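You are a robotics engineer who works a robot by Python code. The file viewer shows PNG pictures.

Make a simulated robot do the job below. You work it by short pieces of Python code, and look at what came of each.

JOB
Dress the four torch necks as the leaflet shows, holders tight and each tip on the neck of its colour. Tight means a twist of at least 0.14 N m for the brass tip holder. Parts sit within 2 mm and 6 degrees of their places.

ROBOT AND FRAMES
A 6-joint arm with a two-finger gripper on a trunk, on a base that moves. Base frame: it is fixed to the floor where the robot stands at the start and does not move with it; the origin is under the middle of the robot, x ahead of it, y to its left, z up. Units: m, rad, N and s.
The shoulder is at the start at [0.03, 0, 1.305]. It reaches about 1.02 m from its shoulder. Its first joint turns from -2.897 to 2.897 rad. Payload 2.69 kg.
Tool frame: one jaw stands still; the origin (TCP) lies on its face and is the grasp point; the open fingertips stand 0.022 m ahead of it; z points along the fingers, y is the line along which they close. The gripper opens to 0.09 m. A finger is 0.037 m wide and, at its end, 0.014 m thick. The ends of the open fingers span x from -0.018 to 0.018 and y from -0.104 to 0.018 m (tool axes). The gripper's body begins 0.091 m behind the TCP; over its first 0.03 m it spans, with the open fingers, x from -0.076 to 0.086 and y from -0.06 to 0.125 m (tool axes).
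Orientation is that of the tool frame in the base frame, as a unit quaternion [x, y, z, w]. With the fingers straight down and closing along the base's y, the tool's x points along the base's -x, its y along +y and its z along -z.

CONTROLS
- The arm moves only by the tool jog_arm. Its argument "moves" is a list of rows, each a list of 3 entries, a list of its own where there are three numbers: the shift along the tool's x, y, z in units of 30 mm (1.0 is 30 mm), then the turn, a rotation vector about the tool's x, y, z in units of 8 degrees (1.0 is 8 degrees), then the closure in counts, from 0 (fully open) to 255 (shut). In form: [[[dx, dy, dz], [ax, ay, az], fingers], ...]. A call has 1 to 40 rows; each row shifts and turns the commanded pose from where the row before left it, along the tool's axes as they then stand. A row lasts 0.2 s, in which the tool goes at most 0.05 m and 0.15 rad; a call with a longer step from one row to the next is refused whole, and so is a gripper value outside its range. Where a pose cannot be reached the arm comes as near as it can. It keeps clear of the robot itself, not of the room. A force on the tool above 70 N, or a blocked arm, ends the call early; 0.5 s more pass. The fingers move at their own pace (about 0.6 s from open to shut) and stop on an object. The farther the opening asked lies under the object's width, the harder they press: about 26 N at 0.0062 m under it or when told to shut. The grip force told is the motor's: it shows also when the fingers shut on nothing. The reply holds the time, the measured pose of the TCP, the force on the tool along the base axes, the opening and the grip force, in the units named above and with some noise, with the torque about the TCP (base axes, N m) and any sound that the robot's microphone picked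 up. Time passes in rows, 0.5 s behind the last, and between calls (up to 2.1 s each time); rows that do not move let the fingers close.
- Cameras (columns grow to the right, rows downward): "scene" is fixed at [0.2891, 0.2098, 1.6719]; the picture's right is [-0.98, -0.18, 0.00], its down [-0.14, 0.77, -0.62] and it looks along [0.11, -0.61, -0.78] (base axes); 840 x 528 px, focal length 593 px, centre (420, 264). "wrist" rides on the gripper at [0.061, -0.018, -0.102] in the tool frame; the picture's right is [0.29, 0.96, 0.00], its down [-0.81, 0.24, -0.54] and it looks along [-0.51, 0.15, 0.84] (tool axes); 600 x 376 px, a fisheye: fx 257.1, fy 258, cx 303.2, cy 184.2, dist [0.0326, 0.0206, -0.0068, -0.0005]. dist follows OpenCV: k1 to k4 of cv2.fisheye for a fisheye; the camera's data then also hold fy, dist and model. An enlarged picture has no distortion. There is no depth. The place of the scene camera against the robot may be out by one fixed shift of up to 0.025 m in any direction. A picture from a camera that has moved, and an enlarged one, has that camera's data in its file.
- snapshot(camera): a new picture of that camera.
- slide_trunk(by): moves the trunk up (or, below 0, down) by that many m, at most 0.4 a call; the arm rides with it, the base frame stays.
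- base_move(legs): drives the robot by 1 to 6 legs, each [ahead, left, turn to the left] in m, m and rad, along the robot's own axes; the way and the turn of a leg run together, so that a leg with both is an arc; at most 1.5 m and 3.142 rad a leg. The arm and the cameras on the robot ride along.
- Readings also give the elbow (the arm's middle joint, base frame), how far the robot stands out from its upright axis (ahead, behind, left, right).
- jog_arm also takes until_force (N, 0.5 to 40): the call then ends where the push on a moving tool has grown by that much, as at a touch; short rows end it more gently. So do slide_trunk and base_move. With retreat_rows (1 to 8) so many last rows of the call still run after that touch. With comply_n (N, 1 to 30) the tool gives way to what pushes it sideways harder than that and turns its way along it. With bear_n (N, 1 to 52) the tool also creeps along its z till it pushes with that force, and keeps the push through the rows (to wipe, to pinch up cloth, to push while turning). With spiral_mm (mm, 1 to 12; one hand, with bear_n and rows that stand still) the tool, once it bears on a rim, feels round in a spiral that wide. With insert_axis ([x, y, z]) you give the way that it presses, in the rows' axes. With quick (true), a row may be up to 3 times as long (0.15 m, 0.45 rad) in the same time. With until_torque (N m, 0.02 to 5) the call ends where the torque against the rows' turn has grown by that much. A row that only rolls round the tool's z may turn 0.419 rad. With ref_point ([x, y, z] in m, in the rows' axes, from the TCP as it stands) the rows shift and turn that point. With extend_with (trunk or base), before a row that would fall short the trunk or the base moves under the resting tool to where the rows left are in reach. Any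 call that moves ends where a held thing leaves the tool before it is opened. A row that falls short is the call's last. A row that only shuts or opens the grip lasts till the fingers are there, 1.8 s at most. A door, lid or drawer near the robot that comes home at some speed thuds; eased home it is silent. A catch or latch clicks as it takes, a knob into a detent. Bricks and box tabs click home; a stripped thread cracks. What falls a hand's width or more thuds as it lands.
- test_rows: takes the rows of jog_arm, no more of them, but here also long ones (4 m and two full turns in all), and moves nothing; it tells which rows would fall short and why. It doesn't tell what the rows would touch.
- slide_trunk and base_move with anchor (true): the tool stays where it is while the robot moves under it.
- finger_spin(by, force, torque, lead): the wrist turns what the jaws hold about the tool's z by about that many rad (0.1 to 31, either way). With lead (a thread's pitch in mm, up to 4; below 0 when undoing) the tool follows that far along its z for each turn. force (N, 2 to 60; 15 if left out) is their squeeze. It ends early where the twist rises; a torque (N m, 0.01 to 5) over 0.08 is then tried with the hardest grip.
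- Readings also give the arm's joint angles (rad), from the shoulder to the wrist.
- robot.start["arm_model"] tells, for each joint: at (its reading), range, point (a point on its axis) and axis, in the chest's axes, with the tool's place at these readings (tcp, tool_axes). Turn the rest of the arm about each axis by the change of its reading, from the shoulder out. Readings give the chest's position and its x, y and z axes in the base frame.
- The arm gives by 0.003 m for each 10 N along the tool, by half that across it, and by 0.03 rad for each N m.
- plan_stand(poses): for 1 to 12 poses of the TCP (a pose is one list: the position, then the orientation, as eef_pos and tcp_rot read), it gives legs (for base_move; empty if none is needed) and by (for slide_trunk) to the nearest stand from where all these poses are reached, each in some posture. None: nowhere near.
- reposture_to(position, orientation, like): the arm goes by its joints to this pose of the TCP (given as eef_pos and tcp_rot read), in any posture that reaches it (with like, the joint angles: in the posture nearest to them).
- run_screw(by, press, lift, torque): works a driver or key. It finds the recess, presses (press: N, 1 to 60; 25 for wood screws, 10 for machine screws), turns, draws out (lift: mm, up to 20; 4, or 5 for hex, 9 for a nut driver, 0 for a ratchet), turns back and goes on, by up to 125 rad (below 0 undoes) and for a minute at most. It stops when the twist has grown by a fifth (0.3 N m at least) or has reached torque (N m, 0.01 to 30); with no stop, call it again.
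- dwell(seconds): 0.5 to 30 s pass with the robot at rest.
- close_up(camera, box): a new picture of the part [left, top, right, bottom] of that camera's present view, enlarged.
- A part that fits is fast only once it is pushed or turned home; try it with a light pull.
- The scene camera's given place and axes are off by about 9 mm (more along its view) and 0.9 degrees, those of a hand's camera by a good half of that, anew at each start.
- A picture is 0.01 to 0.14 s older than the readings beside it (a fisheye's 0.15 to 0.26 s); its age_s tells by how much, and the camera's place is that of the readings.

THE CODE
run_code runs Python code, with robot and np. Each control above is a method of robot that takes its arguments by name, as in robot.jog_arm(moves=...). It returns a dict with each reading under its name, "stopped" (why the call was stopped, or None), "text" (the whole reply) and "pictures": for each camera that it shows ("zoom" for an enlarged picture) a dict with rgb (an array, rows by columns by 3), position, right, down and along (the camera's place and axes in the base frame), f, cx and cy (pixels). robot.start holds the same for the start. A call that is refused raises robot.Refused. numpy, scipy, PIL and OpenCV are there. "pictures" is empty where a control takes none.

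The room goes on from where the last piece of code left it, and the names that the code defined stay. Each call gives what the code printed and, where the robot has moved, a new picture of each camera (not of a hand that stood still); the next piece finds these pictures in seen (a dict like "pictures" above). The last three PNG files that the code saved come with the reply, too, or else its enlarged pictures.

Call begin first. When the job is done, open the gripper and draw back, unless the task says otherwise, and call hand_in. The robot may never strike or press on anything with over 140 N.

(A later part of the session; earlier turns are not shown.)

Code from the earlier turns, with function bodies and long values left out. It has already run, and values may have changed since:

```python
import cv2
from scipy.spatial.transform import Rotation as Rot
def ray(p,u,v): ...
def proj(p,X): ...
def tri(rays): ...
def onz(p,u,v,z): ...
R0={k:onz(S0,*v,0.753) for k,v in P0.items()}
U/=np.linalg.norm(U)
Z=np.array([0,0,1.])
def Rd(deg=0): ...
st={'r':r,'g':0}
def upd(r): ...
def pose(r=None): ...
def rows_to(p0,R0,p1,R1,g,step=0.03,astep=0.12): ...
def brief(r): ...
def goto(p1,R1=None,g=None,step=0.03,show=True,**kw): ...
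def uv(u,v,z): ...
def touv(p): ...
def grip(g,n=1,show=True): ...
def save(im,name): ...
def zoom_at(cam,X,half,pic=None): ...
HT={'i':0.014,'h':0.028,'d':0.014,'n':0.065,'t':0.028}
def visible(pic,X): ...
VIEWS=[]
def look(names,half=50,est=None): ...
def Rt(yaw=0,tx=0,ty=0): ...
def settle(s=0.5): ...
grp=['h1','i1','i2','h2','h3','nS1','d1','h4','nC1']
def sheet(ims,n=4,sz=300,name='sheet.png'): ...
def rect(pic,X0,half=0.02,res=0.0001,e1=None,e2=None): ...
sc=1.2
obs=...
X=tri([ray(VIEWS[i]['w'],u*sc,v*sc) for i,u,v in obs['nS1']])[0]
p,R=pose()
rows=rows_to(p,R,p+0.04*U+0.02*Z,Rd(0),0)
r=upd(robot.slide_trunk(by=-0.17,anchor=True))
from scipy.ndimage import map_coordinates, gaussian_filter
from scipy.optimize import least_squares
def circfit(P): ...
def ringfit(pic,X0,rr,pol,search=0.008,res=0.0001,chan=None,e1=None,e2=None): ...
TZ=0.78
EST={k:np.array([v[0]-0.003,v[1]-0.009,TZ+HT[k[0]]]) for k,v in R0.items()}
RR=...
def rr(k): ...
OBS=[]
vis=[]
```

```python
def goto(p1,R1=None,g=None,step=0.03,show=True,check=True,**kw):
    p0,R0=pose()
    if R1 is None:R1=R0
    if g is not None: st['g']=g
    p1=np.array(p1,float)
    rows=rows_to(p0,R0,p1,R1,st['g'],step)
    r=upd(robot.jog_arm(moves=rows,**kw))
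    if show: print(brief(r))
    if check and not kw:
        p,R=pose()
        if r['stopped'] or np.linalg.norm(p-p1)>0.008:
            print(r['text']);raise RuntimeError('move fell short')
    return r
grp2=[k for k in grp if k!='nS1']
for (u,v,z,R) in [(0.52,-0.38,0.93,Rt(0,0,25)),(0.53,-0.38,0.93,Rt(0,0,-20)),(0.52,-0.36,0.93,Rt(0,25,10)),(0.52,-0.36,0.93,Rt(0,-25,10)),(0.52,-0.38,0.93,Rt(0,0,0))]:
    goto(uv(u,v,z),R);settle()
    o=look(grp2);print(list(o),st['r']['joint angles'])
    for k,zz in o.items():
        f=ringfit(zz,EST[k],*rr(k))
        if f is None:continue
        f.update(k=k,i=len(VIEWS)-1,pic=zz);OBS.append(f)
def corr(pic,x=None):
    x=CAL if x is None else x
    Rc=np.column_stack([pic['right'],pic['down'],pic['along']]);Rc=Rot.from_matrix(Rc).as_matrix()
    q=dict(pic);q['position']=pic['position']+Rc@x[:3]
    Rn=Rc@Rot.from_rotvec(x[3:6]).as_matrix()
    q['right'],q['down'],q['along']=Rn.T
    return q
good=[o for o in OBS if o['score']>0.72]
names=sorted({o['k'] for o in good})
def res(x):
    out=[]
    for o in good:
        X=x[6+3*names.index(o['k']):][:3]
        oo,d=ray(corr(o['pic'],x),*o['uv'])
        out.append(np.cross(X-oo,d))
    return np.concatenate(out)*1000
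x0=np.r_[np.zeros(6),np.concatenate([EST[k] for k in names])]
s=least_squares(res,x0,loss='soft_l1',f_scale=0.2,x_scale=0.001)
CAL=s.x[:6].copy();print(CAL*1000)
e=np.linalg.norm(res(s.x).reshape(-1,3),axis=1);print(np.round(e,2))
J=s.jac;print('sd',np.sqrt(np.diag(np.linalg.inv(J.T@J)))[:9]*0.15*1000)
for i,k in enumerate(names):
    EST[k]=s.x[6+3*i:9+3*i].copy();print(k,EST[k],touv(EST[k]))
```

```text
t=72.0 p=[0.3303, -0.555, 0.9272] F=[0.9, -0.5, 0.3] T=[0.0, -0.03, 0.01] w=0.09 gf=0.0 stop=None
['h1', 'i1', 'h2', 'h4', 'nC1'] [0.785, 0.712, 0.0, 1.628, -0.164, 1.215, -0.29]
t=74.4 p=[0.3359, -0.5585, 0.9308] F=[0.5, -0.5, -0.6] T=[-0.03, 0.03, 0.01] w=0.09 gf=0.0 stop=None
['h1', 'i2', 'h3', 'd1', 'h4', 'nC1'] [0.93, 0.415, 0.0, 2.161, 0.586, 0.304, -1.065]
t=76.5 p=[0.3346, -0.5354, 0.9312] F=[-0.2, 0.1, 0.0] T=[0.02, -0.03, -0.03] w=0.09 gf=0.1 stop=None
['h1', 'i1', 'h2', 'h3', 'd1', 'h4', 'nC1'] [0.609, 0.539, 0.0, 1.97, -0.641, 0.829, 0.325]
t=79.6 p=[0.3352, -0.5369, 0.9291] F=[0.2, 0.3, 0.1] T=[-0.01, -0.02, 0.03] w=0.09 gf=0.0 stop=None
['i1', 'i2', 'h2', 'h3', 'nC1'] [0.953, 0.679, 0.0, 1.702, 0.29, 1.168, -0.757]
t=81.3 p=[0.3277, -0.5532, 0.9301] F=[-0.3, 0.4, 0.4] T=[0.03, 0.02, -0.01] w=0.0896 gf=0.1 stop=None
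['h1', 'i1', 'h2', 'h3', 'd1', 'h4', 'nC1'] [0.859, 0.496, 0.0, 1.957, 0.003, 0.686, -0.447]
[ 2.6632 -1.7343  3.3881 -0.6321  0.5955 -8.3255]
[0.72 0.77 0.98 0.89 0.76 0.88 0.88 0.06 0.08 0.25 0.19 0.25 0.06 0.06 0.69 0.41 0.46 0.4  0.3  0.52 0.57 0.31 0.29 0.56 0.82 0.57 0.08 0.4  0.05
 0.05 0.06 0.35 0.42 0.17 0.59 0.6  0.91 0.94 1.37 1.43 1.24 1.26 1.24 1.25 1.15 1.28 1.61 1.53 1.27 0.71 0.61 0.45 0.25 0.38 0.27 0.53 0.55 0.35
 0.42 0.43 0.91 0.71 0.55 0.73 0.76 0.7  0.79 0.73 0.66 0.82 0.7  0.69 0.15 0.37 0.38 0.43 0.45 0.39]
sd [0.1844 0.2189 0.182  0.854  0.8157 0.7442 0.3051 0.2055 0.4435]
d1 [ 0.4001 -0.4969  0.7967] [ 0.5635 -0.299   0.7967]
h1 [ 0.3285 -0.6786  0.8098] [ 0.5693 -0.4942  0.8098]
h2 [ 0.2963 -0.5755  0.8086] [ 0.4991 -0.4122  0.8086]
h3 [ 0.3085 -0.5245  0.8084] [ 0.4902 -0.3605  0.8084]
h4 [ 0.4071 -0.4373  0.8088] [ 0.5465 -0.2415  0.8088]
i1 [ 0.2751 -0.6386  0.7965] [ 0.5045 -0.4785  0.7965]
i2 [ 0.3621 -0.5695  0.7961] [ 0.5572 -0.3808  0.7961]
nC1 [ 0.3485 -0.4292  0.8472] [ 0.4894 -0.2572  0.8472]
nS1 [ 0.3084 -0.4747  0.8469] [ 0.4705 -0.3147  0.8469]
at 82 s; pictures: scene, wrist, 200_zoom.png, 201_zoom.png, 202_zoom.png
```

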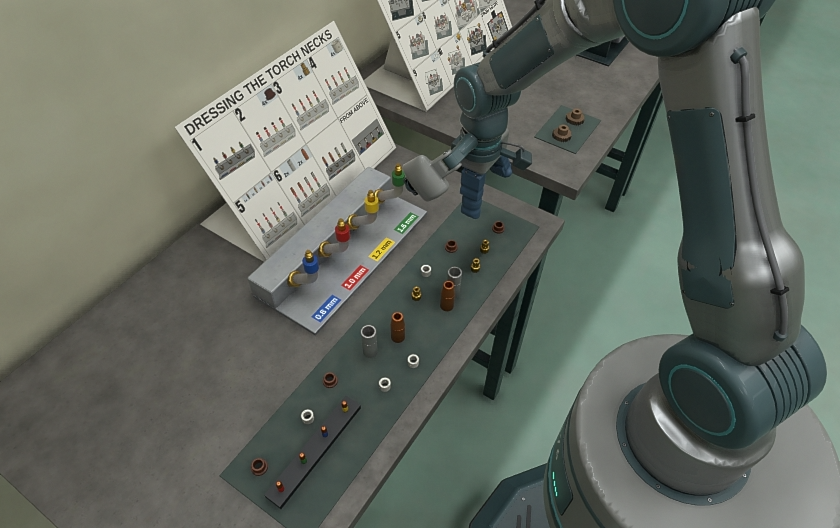

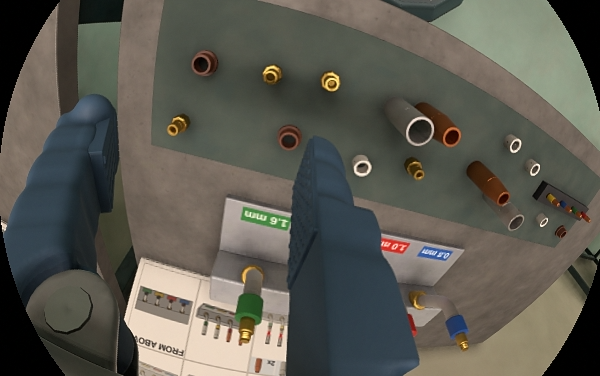

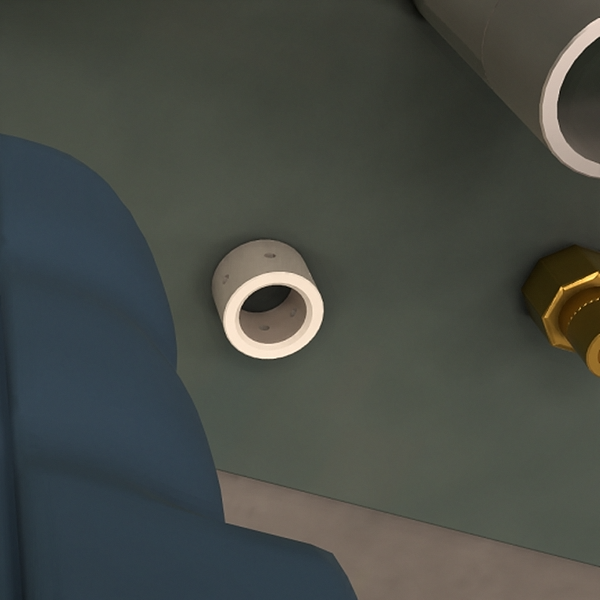

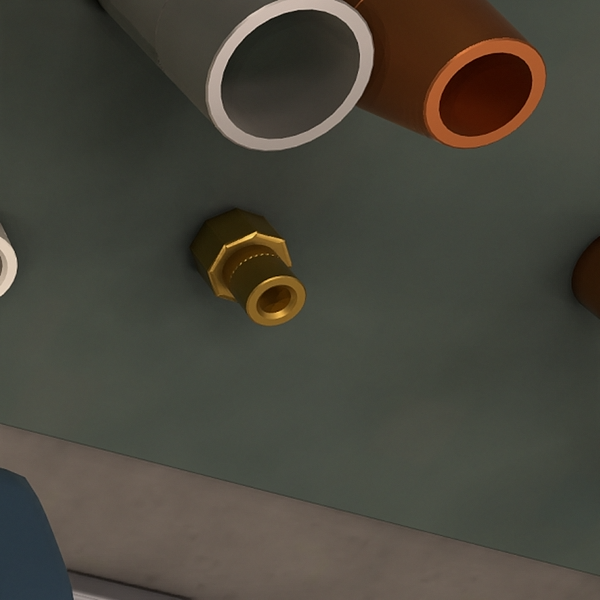

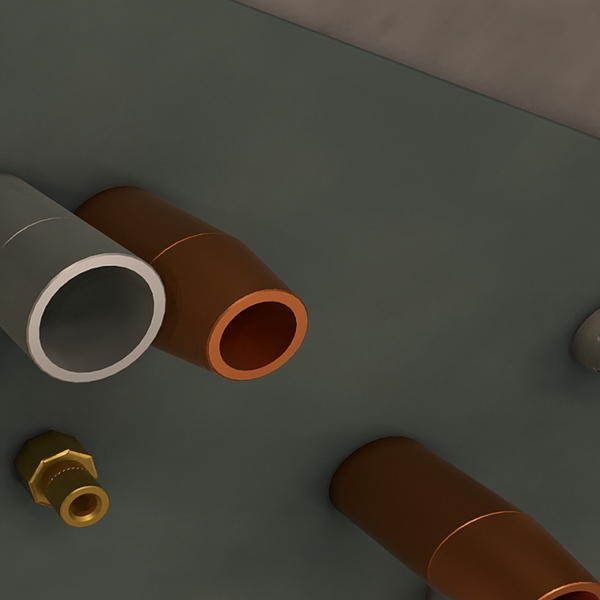

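```python
nv=len(VIEWS);nn=len(names)
def vcorr(pic,x,dv):
    q=corr(pic,x);Rr=Rot.from_rotvec(dv[3:]).as_matrix()
    q['position']=q['position']+dv[:3]
    for a in('right','down','along'):q[a]=Rr@q[a]
    return q
def res2(x):
    out=[];D=x[6+3*nn:].reshape(nv,6)
    for o in good:
        X=x[6+3*names.index(o['k']):][:3]
        oo,d=ray(vcorr(o['pic'],x,D[o['i']]),*o['uv'])
        out.append(np.cross(X-oo,d)/0.00005)
    out.append((D/np.array([.0007]*3+[.0015]*3)).ravel())
    out.append(x[:6]/np.array([.004]*3+[.006]*3))
    return np.concatenate(out)
x0=np.r_[s.x,np.zeros(6*nv)]
s2=least_squares(res2,x0,x_scale=0.001)
CAL=s2.x[:6].copy();print(CAL*1000)
print('sd',np.sqrt(np.diag(np.linalg.inv(s2.jac.T@s2.jac)))[:9]*1000)
DV=s2.x[6+3*nn:].reshape(nv,6);print(np.round(DV*1000,2))
print(np.round(np.linalg.norm(res2(s2.x)[:3*len(good)].reshape(-1,3),axis=1)*0.05,2))
for i,k in enumerate(names):
    EST[k]=s2.x[6+3*i:9+3*i].copy()
    rs=[]
    for o in good:
        if o['k']==k:
            f=ringfit(vcorr(o['pic'],CAL,DV[o['i']]),EST[k],*rr(k),search=0.001);rs.append(f['r']*2000)
    print(k,EST[k],touv(EST[k]),np.round(np.median(rs),2))
def profile(pic,X,half=0.02,res=0.0001,grid=True):
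    d=X-pic['position'];d[2]=0;d/=np.linalg.norm(d)
    e1=np.cross(d,Z)
    im=rect(pic,X,half,res,e1,-Z).copy();return im
```

```text
[ 2.6898 -1.182   3.9622  2.0267 -1.3716 -2.2566]
sd [0.3606 0.5303 0.8681 0.9439 1.3435 1.6936 0.5677 0.4288 1.0637]
[[ 0.07 -0.82  0.09  0.32 -0.51 -0.64]
 [ 0.06 -0.02  0.01 -1.24  0.42 -0.62]
 [-0.45  0.17 -0.56  1.56  1.37  0.03]
 [-0.1   0.37  0.53  0.54  0.33 -0.19]
 [ 0.33 -0.25  0.3  -0.32 -0.67  0.31]
 [ 0.19 -0.2  -0.79 -1.07  0.1  -0.67]
 [-0.23 -1.28  0.01  0.49  0.13 -0.47]
 [ 0.2   1.22  0.27  0.55  0.23  1.66]
 [ 0.55  0.26 -0.04  0.82 -0.65  0.51]
 [-0.57  0.04  0.22 -0.89  0.52 -0.64]
 [-0.25 -0.46 -0.07 -0.72 -1.    0.34]
 [ 0.51  0.57 -0.06  0.89 -0.28  0.24]
 [-0.29  0.41  0.08 -0.81 -0.09  0.03]]
[0.02 0.03 0.1  0.1  0.02 0.01 0.01 0.04 0.02 0.06 0.02 0.01 0.01 0.   0.02 0.03 0.04 0.04 0.02 0.01 0.02 0.04 0.   0.01 0.01 0.02 0.02 0.03 0.03
 0.01 0.05 0.05 0.02 0.05 0.02 0.02 0.05 0.06 0.08 0.06 0.05 0.05 0.02 0.03 0.05 0.07 0.02 0.02 0.06 0.01 0.02 0.03 0.02 0.03 0.02 0.01 0.05 0.01
 0.02 0.01 0.02 0.01 0.09 0.05 0.03 0.05 0.02 0.02 0.   0.02 0.02 0.01 0.02 0.   0.02 0.02 0.01 0.03]
d1 [ 0.3999 -0.4976  0.7973] [ 0.5637 -0.2998  0.7973] 18.56
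h1 [ 0.3277 -0.6785  0.8095] [ 0.5686 -0.4945  0.8095] 11.91
h2 [ 0.2963 -0.5752  0.8093] [ 0.499  -0.4119  0.8093] 11.41
h3 [ 0.3087 -0.5245  0.8094] [ 0.4904 -0.3604  0.8094] 11.42
h4 [ 0.4076 -0.4383  0.8093] [ 0.5473 -0.2423  0.8093] 11.92
i1 [ 0.2748 -0.6377  0.7974] [ 0.5038 -0.4779  0.7974] 14.44
i2 [ 0.3615 -0.5694  0.7974] [ 0.5567 -0.3809  0.7974] 14.46
nC1 [ 0.3493 -0.4298  0.8475] [ 0.4904 -0.2574  0.8475] 13.43
nS1 [ 0.3091 -0.4751  0.8474] [ 0.4713 -0.3149  0.8474] 20.46
at 82 s; pictures: none, as the robot has not moved
```

```python
def projN(pic,P):
    P=P-pic['position'];c2=P@pic['along']
    return np.stack([pic['cx']+pic['f']*(P@pic['right'])/c2,pic['cy']+pic['f']*(P@pic['down'])/c2],-1)
def rzmap(pic,X,rs,zs,arc=100):
    g=gaussian_filter(np.log(pic['rgb'].astype(np.float32)+15),(0.9,0.9,0));gy,gx=np.gradient(g,axis=(0,1))
    d=pic['position']-X;a0=np.arctan2(d[1],d[0]);th=a0+np.radians(np.linspace(-arc,arc,41))
    Rr,Zz,T=np.meshgrid(rs,zs,th,indexing='xy')
    P=np.stack([X[0]+Rr*np.cos(T),X[1]+Rr*np.sin(T),X[2]+Zz],-1)
    q=projN(pic,P);t=np.gradient(q,axis=2);t/=np.linalg.norm(t,axis=-1,keepdims=True)+1e-9
    s=0
    for c in range(3):
        a=map_coordinates(gx[...,c],[q[...,1],q[...,0]],order=1);b=map_coordinates(gy[...,c],[q[...,1],q[...,0]],order=1)
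        s=s+(a*t[...,1]-b*t[...,0])**2
    s=np.sqrt(s);return (s/(s+0.05)).mean(-1)
from scipy.ndimage import maximum_filter
def peaks(items,rs,zs,n=10,arc=100):
    M=np.mean([rzmap(p,X,rs,zs,arc) for p,X in items],0)
    pk=np.argwhere(M==maximum_filter(M,7));pk=sorted(pk,key=lambda t:-M[t[0],t[1]])[:n]
    return [(round(rs[j]*2000,1),round(zs[i]*1000,1),round(float(M[i,j]),2)) for i,j in pk]
for pre,h in [('i',0.02),('d',0.02),('h',0.032),('nC',0.07),('nS',0.07)]:
    items=[(vcorr(o['pic'],CAL,DV[o['i']]),EST[o['k']]) for o in good if o['k'].startswith(pre)][:10]
    print(pre,'(dia,z,score)',[tuple(map(float,t)) for t in peaks(items,np.arange(0.003,0.0145,0.0001),np.arange(-h,0.001,0.0002),12)])
```

```text
i (dia,z,score) [(14.4, -0.2, 0.91), (24.8, -10.2, 0.81), (18.6, -1.0, 0.79), (25.0, -13.4, 0.77), (20.0, -9.6, 0.76), (21.0, -18.6, 0.55), (19.6, -14.4, 0.49), (18.0, -15.6, 0.48), (12.6, -4.6, 0.47), (12.0, -20.0, 0.4), (12.6, -16.0, 0.37), (7.8, -8.6, 0.36)]
d (dia,z,score) [(12.4, -0.8, 0.92), (18.6, -0.0, 0.89), (18.6, -13.2, 0.87), (14.2, 0.6, 0.74), (9.0, -6.0, 0.53), (6.2, -7.4, 0.51), (18.8, -5.6, 0.48), (18.8, -7.0, 0.48), (6.0, -5.0, 0.45), (10.0, -20.0, 0.37), (14.2, -3.0, 0.36), (6.0, -2.6, 0.35)]
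h (dia,z,score) [(8.2, 0.4, 0.85), (12.0, -0.0, 0.84), (6.4, -0.8, 0.84), (11.2, -0.4, 0.84), (16.8, -13.8, 0.83), (12.0, -13.4, 0.79), (12.0, -8.8, 0.73), (12.0, -17.4, 0.67), (11.8, -16.2, 0.67), (15.2, -13.2, 0.67), (16.8, -25.6, 0.66), (6.4, -21.0, 0.56)]
nC (dia,z,score) [(13.4, 0.0, 0.94), (17.4, -0.6, 0.84), (25.0, -24.4, 0.62), (12.8, -3.2, 0.53), (11.0, -4.2, 0.53), (25.0, -63.4, 0.53), (6.2, -6.2, 0.47), (8.0, -5.8, 0.47), (7.2, -6.2, 0.47), (6.8, -3.8, 0.46), (19.6, -68.4, 0.41), (21.8, -13.0, 0.37)]
nS (dia,z,score) [(20.4, 0.0, 0.93), (24.8, -0.4, 0.85), (25.0, -62.6, 0.62), (25.2, -24.2, 0.54), (19.4, -3.6, 0.45), (14.6, -6.4, 0.38), (18.6, -5.6, 0.38), (17.8, -7.8, 0.37), (16.8, -5.0, 0.36), (11.8, -9.0, 0.36), (16.0, -2.8, 0.34), (9.2, -10.8, 0.34)]
at 82 s; pictures: none, as the robot has not moved
```

```python
TZ=0.7839
w=corr(VIEWS[-1]['w']);w2=corr(VIEWS[9]['w'])
save(np.hstack([VIEWS[-1]['w']['rgb'],VIEWS[9]['w']['rgb']]),'a.png')
goto(uv(0.52,-0.38,1.06),Rd(0))
NV=[]
goto(uv(0.66,-0.33,1.06),Rd(0));settle()
NV.append(corr(robot.snapshot(camera='wrist')['pictures']['wrist']))
goto(uv(0.72,-0.25,1.06),Rd(0));settle()
NV.append(corr(robot.snapshot(camera='wrist')['pictures']['wrist']))
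save(np.hstack([NV[0]['rgb'],NV[1]['rgb']]),'a.png')
print(st['r']['joint angles'])
```

```text
t=83.3 p=[0.3263, -0.553, 1.0611] F=[0.2, 0.2, -0.1] T=[0.02, 0.02, 0.0] w=0.0899 gf=0.0 stop=None
t=84.9 p=[0.4775, -0.561, 1.058] F=[0.1, 0.1, 0.0] T=[0.01, -0.01, 0.01] w=0.0899 gf=0.1 stop=None
t=86.6 p=[0.5641, -0.5159, 1.0597] F=[0.7, -1.1, -0.2] T=[0.03, 0.03, -0.01] w=0.0899 gf=0.1 stop=None
[0.543, 0.689, 0.0, 1.211, -0.002, 1.243, -0.136]
at 87 s; pictures: scene, wrist, a.png
```

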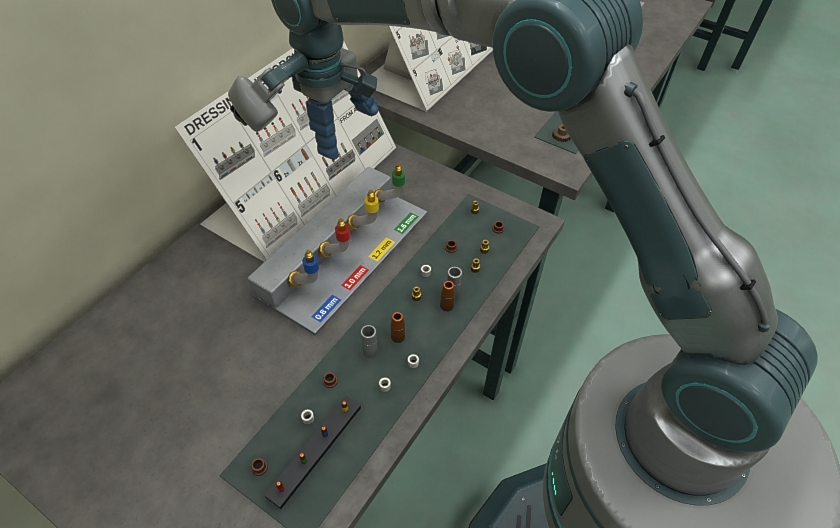

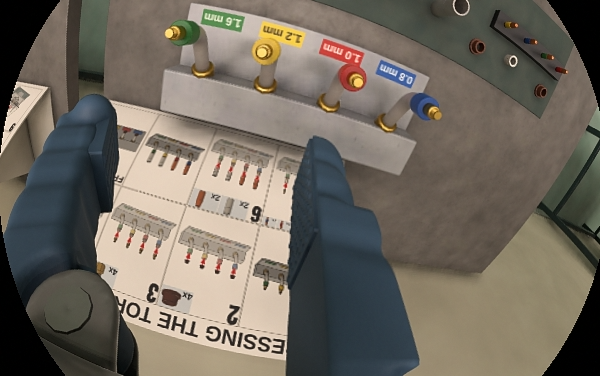

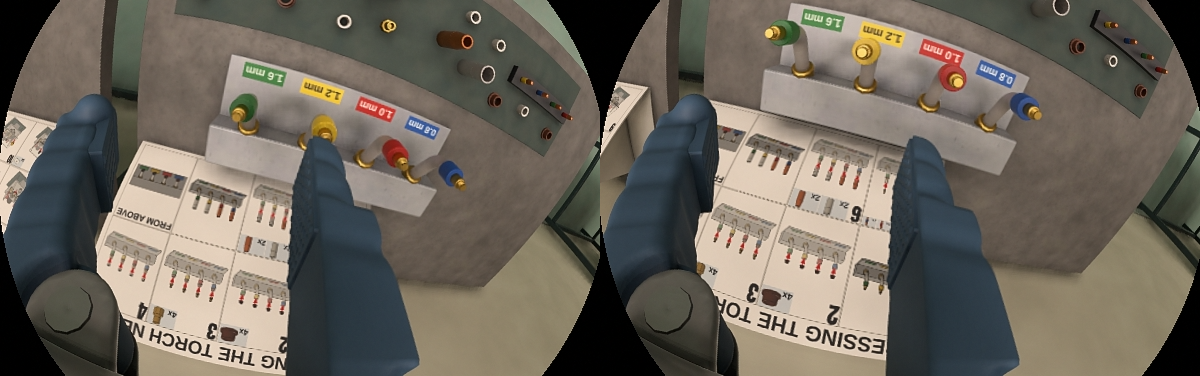

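```python
for k,a,b in [('G',(236,117),(171,33)),('Y',(325,135),(263,52)),('R',(404,166),(357,82)),('B',(462,186),(437,115))]:
    X,e=tri([ray(NV[0],*a),ray(NV[1],*b)]);EST['N'+k]=X;print(k,X,touv(X),e)
NK=['NG','NY','NR','NB']
z1=robot.close_up(camera='wrist',box=[100,110,300,310])['pictures']['zoom']
n0=len(VIEWS)
o=look(NK)
for (u,v,z) in [(0.70,-0.37,1.03),(0.70,-0.16,1.03),(0.63,-0.17,1.03),(0.62,-0.33,1.03)]:
    goto(uv(u,v,z),Rd(0));settle();o=look(NK);print(list(o))
save(z1['rgb'],'leaf.png')
sheet([z['rgb'] for v in VIEWS[n0:] for z in v['z'].values()],5,320)
```

```text
G [ 0.4762 -0.6203  0.9345] [ 0.6821 -0.3825  0.9345] [0.0009, 0.0009]
Y [ 0.5095 -0.5426  0.9221] [ 0.6821 -0.298   0.9221] [0.0007, 0.0007]
R [ 0.5426 -0.4652  0.9382] [ 0.682  -0.2137  0.9382] [0.0003, 0.0003]
B [ 0.5775 -0.3862  0.935 ] [ 0.683  -0.1274  0.935 ] [0.0001, 0.0001]
t=88.7 p=[0.4979, -0.6166, 1.0302] F=[-0.2, -0.6, -0.6] T=[-0.01, -0.01, 0.01] w=0.0899 gf=0.0 stop=None
['NG', 'NY', 'NR', 'NB']
t=91.9 p=[0.584, -0.4223, 1.0297] F=[-0.5, -0.8, 0.2] T=[-0.01, 0.01, 0.04] w=0.0899 gf=0.1 stop=None
['NY', 'NR', 'NB']
t=94.1 p=[0.5098, -0.406, 1.0317] F=[-0.2, 1.1, 0.5] T=[-0.06, 0.0, -0.02] w=0.0899 gf=0.1 stop=None
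['NY', 'NR']
t=96.3 p=[0.4408, -0.5467, 1.0313] F=[0.5, -0.3, 0.1] T=[0.0, 0.02, -0.01] w=0.0898 gf=0.0 stop=None
['NG', 'NR', 'NB']
at 97 s; pictures: scene, wrist, leaf.png, sheet.png
```

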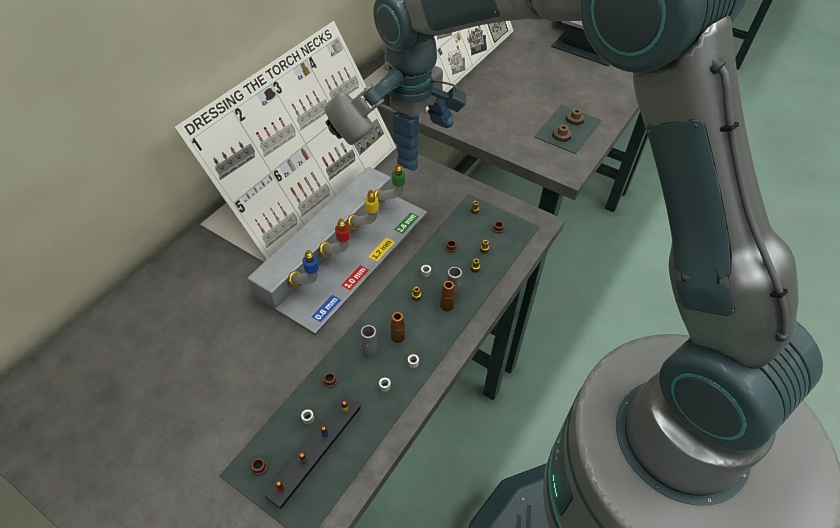

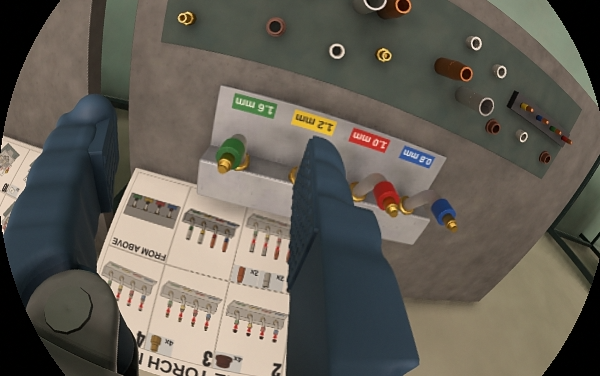

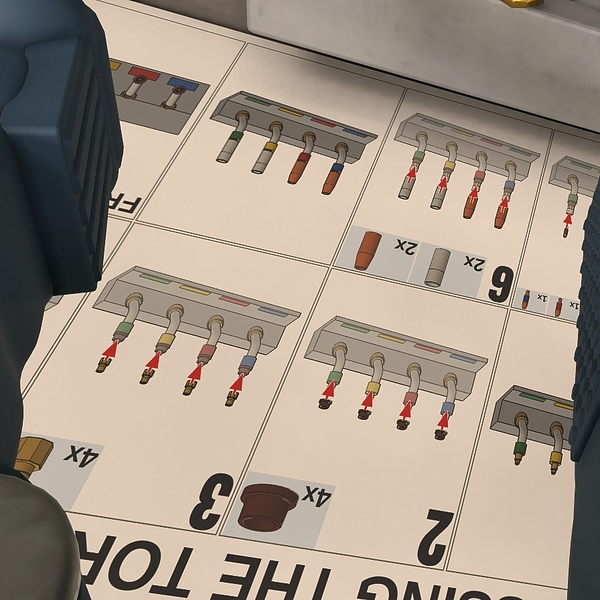

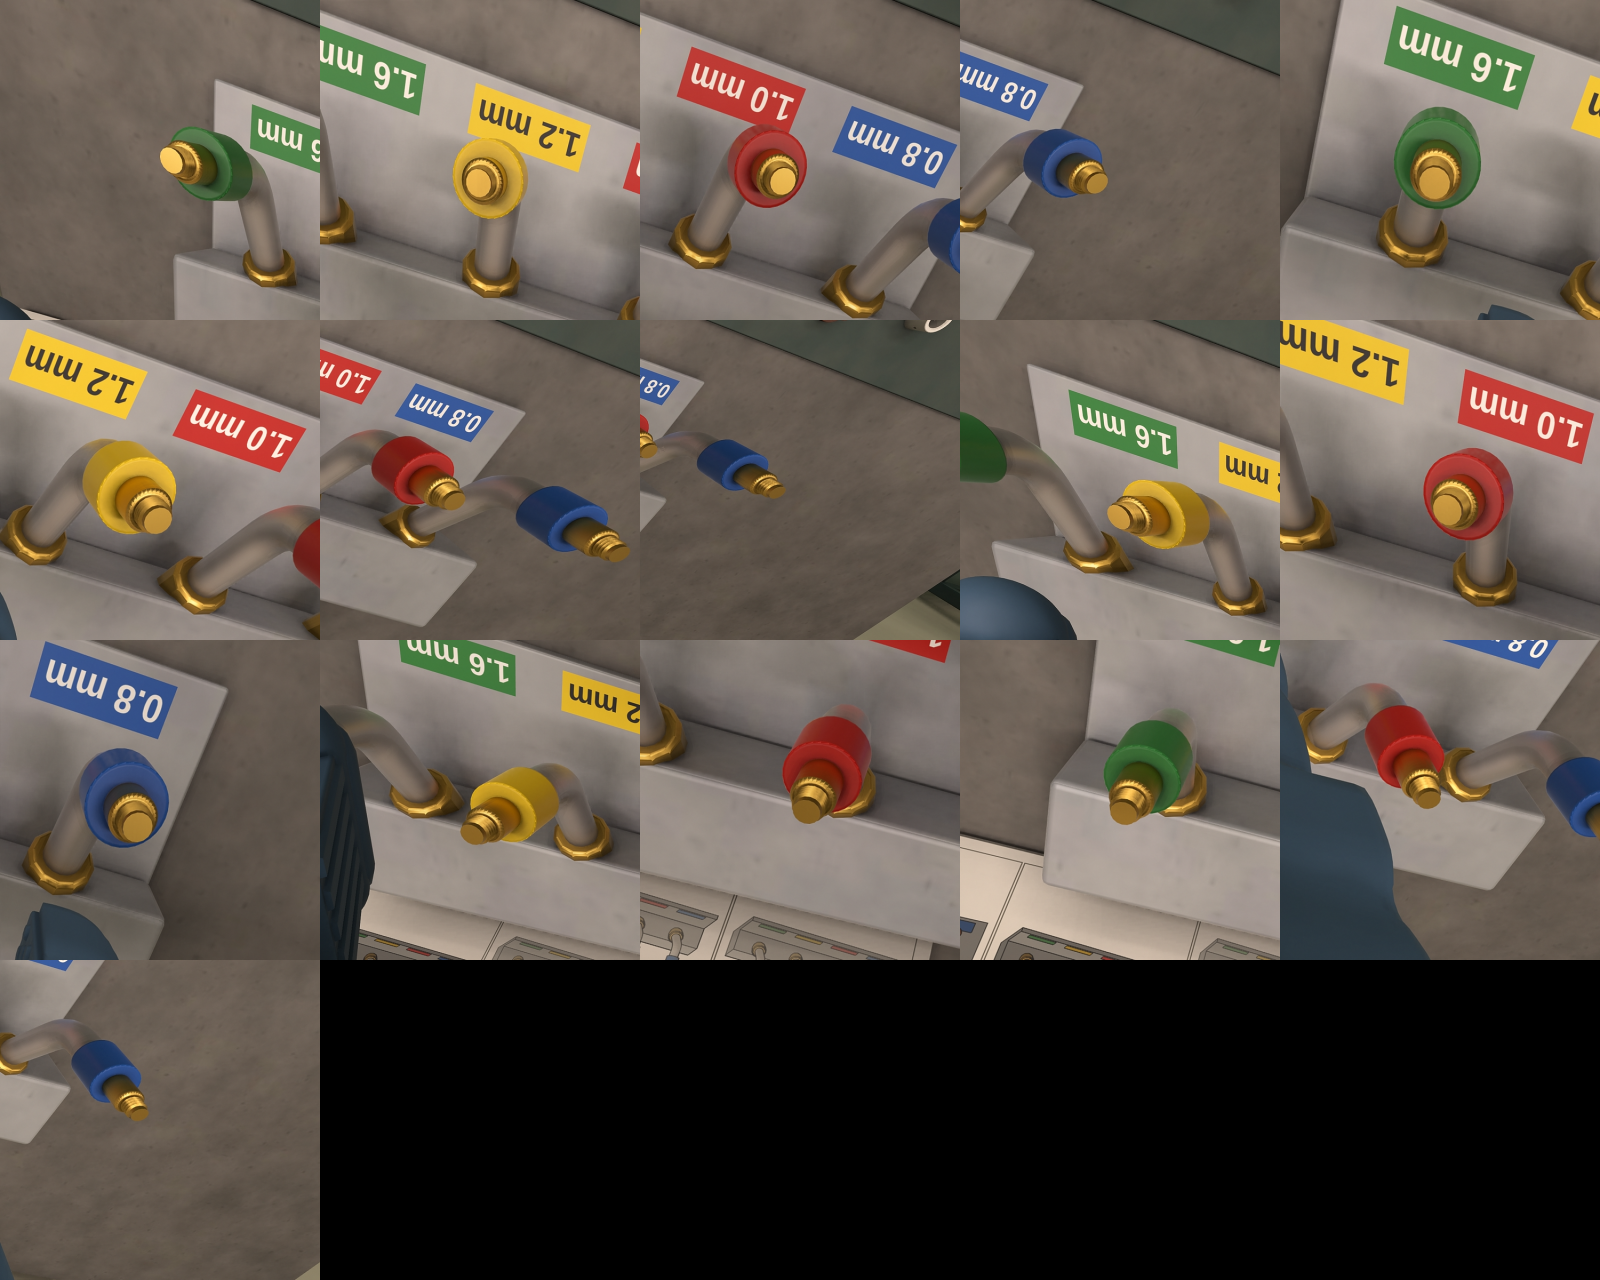

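```python
EST['NY'][2]=0.935
for k in NK: EST[k][2]=0.935
NO=[];vis=[]
for i in range(n0,len(VIEWS)):
    for k,z in VIEWS[i]['z'].items():
        pic=corr(z)
        fs=[ringfit(pic,EST[k],(0.004,0.0050),pol,search=0.004) for pol in (-1,)]
        f=max([f for f in fs if f],key=lambda f:f['score'])
        f.update(k=k,i=i,pic=pic);NO.append(f)
        im=cv2.resize(f['vis'],(200,200),interpolation=cv2.INTER_AREA);cv2.putText(im,f"{i}{k} {f['score']:.2f} {f['r']*2000:.1f}",(2,12),0,0.45,(255,255,255));vis.append(im)
sheet(vis,8,200)
for k in NK:
    X,e=tri([ray(o['pic'],*o['uv']) for o in NO if o['k']==k]);print(k,X,touv(X),e)
```

```text
NG [ 0.4763 -0.62    0.9323] [ 0.6821 -0.3822  0.9323] [0.0024, 0.0025, 0.0032]
NY [ 0.5107 -0.5418  0.9358] [ 0.6829 -0.2967  0.9358] [0.001, 0.0017, 0.0026, 0.0033]
NR [ 0.5446 -0.4642  0.9313] [ 0.6835 -0.2121  0.9313] [0.0013, 0.0006, 0.0033, 0.0014, 0.0018]
NB [ 0.5779 -0.3869  0.9385] [ 0.6836 -0.1278  0.9385] [0.0009, 0.0009, 0.0016, 0.0016]
at 97 s; pictures: sheet.png
```

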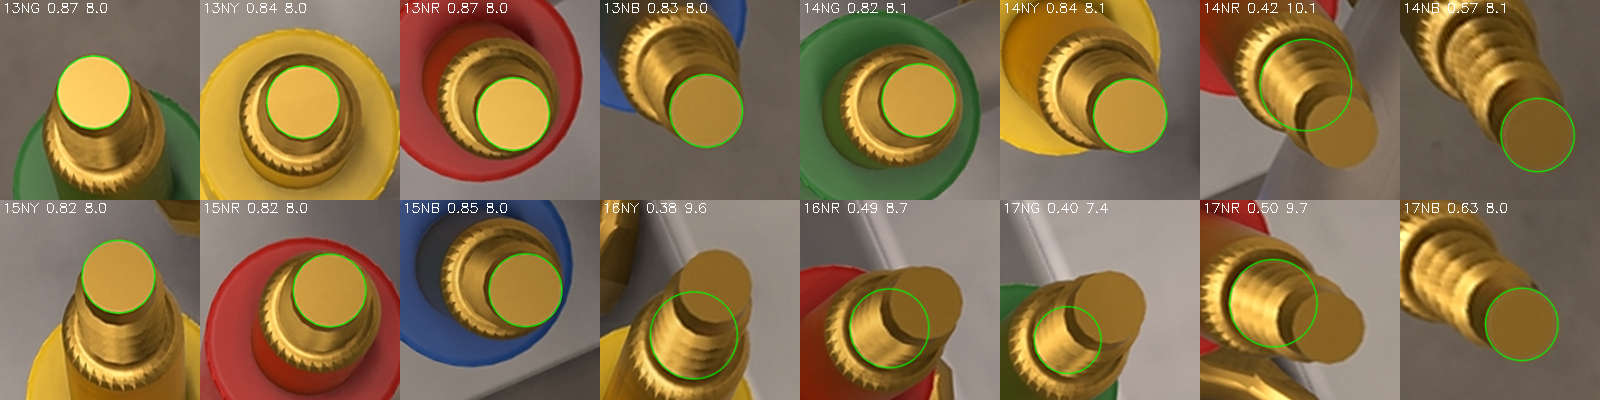

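```python
def ring2(pic,X0,rr,search=0.004,res=0.0001,e1=None,e2=None,arc=None,fixr=False,c0=0.02):
    """polarity-free colour ring fit; arc=(centre angle, half width) in rect coordinates"""
    e1=np.array([1.,0,0]) if e1 is None else e1; e2=np.array([0,1.,0]) if e2 is None else e2
    half=search+rr[1]+0.002
    im=rect(pic,X0,half,res,e1,e2);n=im.shape[0]//2
    g=gaussian_filter(np.log(im.astype(np.float32)+15),(1.1,1.1,0));gy,gx=np.gradient(g,axis=(0,1))
    Jxx,Jxy,Jyy=(gx*gx).sum(-1),(gx*gy).sum(-1),(gy*gy).sum(-1);m=Jxx+Jyy;s=1/(m+c0**2)
    A=((Jxx-Jyy)*s).astype(np.float32);B=(2*Jxy*s).astype(np.float32)
    best=(-9,)
    def inarc(a): return np.ones_like(a,bool) if arc is None else np.abs((a-arc[0]+np.pi)%(2*np.pi)-np.pi)<arc[1]
    for r in np.arange(rr[0]/res,rr[1]/res+.1,1.0):
        k=int(r+3);yy,xx=np.mgrid[-k:k+1,-k:k+1];d=np.hypot(xx,yy)+1e-9;a=np.arctan2(yy,xx)
        w=np.exp(-0.5*((d-r)/0.8)**2)*inarc(a);w/=w.sum()
        sc=cv2.filter2D(A,-1,(w*np.cos(2*a)).astype(np.float32))+cv2.filter2D(B,-1,(w*np.sin(2*a)).astype(np.float32))
        q=int(search/res);sub=sc[n-q:n+q+1,n-q:n+q+1]
        i,j=np.unravel_index(sub.argmax(),sub.shape)
        if sub[i,j]>best[0]:best=(sub[i,j],j+n-q,i+n-q,r)
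    sc,cx,cy,r=best
    th=np.linspace(0,2*np.pi,90,endpoint=False);th=th[inarc(th)];t=np.arange(-2.5,2.51,0.25);N=len(th)
    C,S=np.cos(th)[:,None],np.sin(th)[:,None]
    for it in range(2):
        xs=cx+C*(r+t);ys=cy+S*(r+t);mc=lambda M:map_coordinates(M,[ys,xs],order=1)
        pr=np.sqrt(np.maximum(mc(Jxx)*C*C+2*mc(Jxy)*C*S+mc(Jyy)*S*S,0))
        k=pr.argmax(1);ok=(pr.max(1)>0.012)&(k>0)&(k<len(t)-1)
        P=np.c_[xs[np.arange(N),k],ys[np.arange(N),k]][ok]
        if len(P)<8: break
        if fixr:
            cx,cy=least_squares(lambda x:np.linalg.norm(P-x,axis=1)-r,[cx,cy],loss='cauchy',f_scale=0.7).x
        else:
            cx,cy,r=least_squares(lambda x:np.linalg.norm(P-x[:2],axis=1)-x[2],[cx,cy,r],loss='cauchy',f_scale=0.7).x
    X=X0+(cx-n)*res*e1+(cy-n)*res*e2
    vis=im.copy();cv2.circle(vis,(int(cx*16),int(cy*16)),int(r*16),(0,255,0),1,cv2.LINE_AA,4)
    return dict(X=X,r=r*res,score=float(sc),inl=len(P)/N,uv=proj(pic,X),vis=vis,pic=pic)
def lab(f,txt,sz=200):
    im=cv2.resize(f['vis'],(sz,sz),interpolation=cv2.INTER_AREA);cv2.putText(im,f"{txt} {f['score']:.2f} {f['r']*2000:.2f}",(2,12),0,0.45,(255,255,255));return im
NO=[];vis=[]
for i in range(n0,len(VIEWS)):
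    for k,z in VIEWS[i]['z'].items():
        f=ring2(corr(z),EST[k],(0.0039,0.0041),search=0.005);f.update(k=k,i=i);NO.append(f);vis.append(lab(f,f'{i}{k}'))
sheet(vis,8,200)
vi=sorted({o['i'] for o in NO})
def res3(x):
    D=x[12:].reshape(-1,6);out=[]
    for o in NO:
        oo,d=ray(vcorr(o['pic'],np.zeros(6),D[vi.index(o['i'])]),*o['uv'])
        out.append(np.cross(x[3*NK.index(o['k']):][:3]-oo,d)/0.00007)
    out.append((D/np.array([.0007]*3+[.0015]*3)).ravel());return np.concatenate(out)
s3=least_squares(res3,np.r_[np.concatenate([EST[k] for k in NK]),np.zeros(6*len(vi))],x_scale=0.001,loss='soft_l1',f_scale=2)
D3=s3.x[12:].reshape(-1,6);print(np.round(D3*1000,2));print(np.round(np.linalg.norm(res3(s3.x)[:3*len(NO)].reshape(-1,3),axis=1)*.07,2))
for i,k in enumerate(NK): EST[k]=s3.x[3*i:3*i+3].copy();print(k,EST[k],touv(EST[k]))
items=[(vcorr(o['pic'],np.zeros(6),D3[vi.index(o['i'])]),EST[o['k']]) for o in NO]
print([tuple(map(float,t)) for t in peaks(items,np.arange(0.003,0.0145,0.0001),np.arange(-0.06,0.001,0.0002),14)])
```

```text
[[ 0.67 -0.04  0.23  0.31 -0.82 -0.13]
 [-0.64  0.35 -0.5  -0.31  0.92 -0.39]
 [-1.    1.25  0.03  0.18  1.05  0.69]
 [ 0.5  -0.42 -0.39  0.13 -0.41 -0.09]
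 [ 0.33 -1.02  0.65 -0.28 -0.88 -0.52]]
[0.01 0.   0.03 0.03 0.02 0.   0.03 0.02 0.02 0.03 0.02 0.02 0.02 0.01 0.02 0.02]
NG [ 0.4767 -0.6198  0.9378] [ 0.6824 -0.3818  0.9378]
NY [ 0.5106 -0.5419  0.9381] [ 0.6828 -0.2969  0.9381]
NR [ 0.5444 -0.4641  0.9379] [ 0.6832 -0.2121  0.9379]
NB [ 0.5782 -0.3864  0.9379] [ 0.6837 -0.1273  0.9379]
[(7.8, -0.0, 0.85), (10.0, -8.4, 0.81), (14.0, -21.6, 0.79), (24.8, -43.4, 0.79), (8.0, -2.0, 0.78), (25.0, -22.0, 0.77), (12.2, -8.8, 0.75), (14.0, -8.8, 0.75), (12.0, -6.2, 0.7), (12.0, -7.0, 0.7), (23.4, -22.8, 0.68), (10.0, -2.6, 0.64), (6.0, -12.2, 0.63), (10.0, -4.0, 0.57)]
at 97 s; pictures: sheet.png
```

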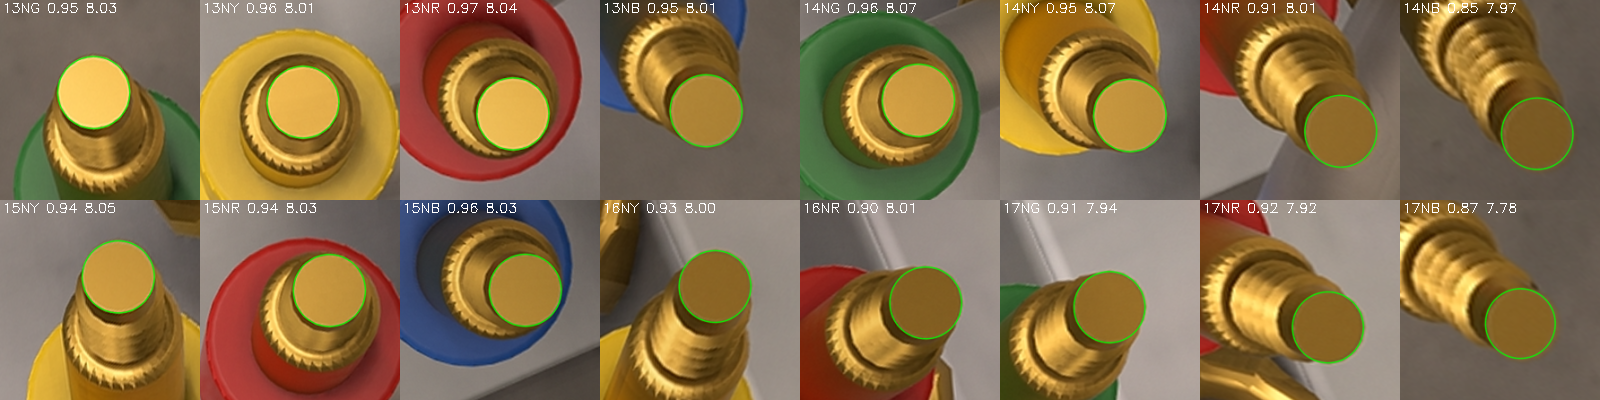

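```python
HT={'i':0.0135,'h':0.0255,'d':0.0135,'n':0.0635,'t':0.028}
goto(uv(0.55,-0.2,1.03),Rd(0))
grp3=['nC2','nS2','d2','d3','i3','d4','i4','tY','tB','tG','tR','nS1']
for k in grp3: EST[k]=np.array([R0[k][0]-0.008,R0[k][1]-0.009,TZ+HT[k[0]]])
EST['nS1']=uv(0.497,-0.293,TZ+0.0635)
n1=len(VIEWS)
for (u,v,z) in [(0.52,-0.2,0.94),(0.55,-0.05,0.94),(0.55,0.07,0.92),(0.55,0.17,0.90),(0.48,0.21,0.90)]:
    goto(uv(u,v,z),Rd(0));settle();o=look(grp3);print(list(o))
sheet([v['w']['rgb'] for v in VIEWS[n1:]],3,560,'a.png')
sheet([z['rgb'] for v in VIEWS[n1+2:] for k,z in v['z'].items() if k[0]=='t'],4,400)
```

```text
t=98.2 p=[0.425, -0.3986, 1.0275] F=[0.3, -0.2, 0.1] T=[0.01, 0.0, 0.02] w=0.09 gf=0.0 stop=None
t=100.1 p=[0.401, -0.3895, 0.9401] F=[0.0, -0.3, 0.4] T=[-0.01, 0.03, -0.04] w=0.09 gf=0.0 stop=None
['nC2', 'nS2', 'd2', 'd3', 'i3', 'd4', 'i4', 'tY', 'tB', 'tG', 'nS1']
t=102.3 p=[0.4829, -0.2627, 0.9391] F=[-0.2, -0.6, 0.2] T=[0.02, -0.01, 0.01] w=0.09 gf=0.1 stop=None
['nC2', 'nS2', 'd3', 'd4', 'i4', 'tY', 'tB', 'tG', 'tR']
t=104.8 p=[0.5363, -0.1523, 0.9197] F=[1.1, 0.2, -0.3] T=[0.03, -0.01, 0.02] w=0.09 gf=0.2 stop=None
['nS2', 'i3', 'd4', 'i4', 'tY', 'tB', 'tG', 'tR']
t=106.7 p=[0.5719, -0.0612, 0.9023] F=[0.1, -0.6, -0.4] T=[0.03, 0.03, -0.01] w=0.09 gf=0.1 stop=None
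['d4', 'tY', 'tB', 'tG', 'tR']
t=108.3 p=[0.5222, 0.0039, 0.8977] F=[-0.3, 0.2, -0.5] T=[0.01, -0.01, -0.02] w=0.09 gf=0.1 stop=None
['i4', 'tG', 'tR']
at 109 s; pictures: scene, wrist, a.png, sheet.png
```

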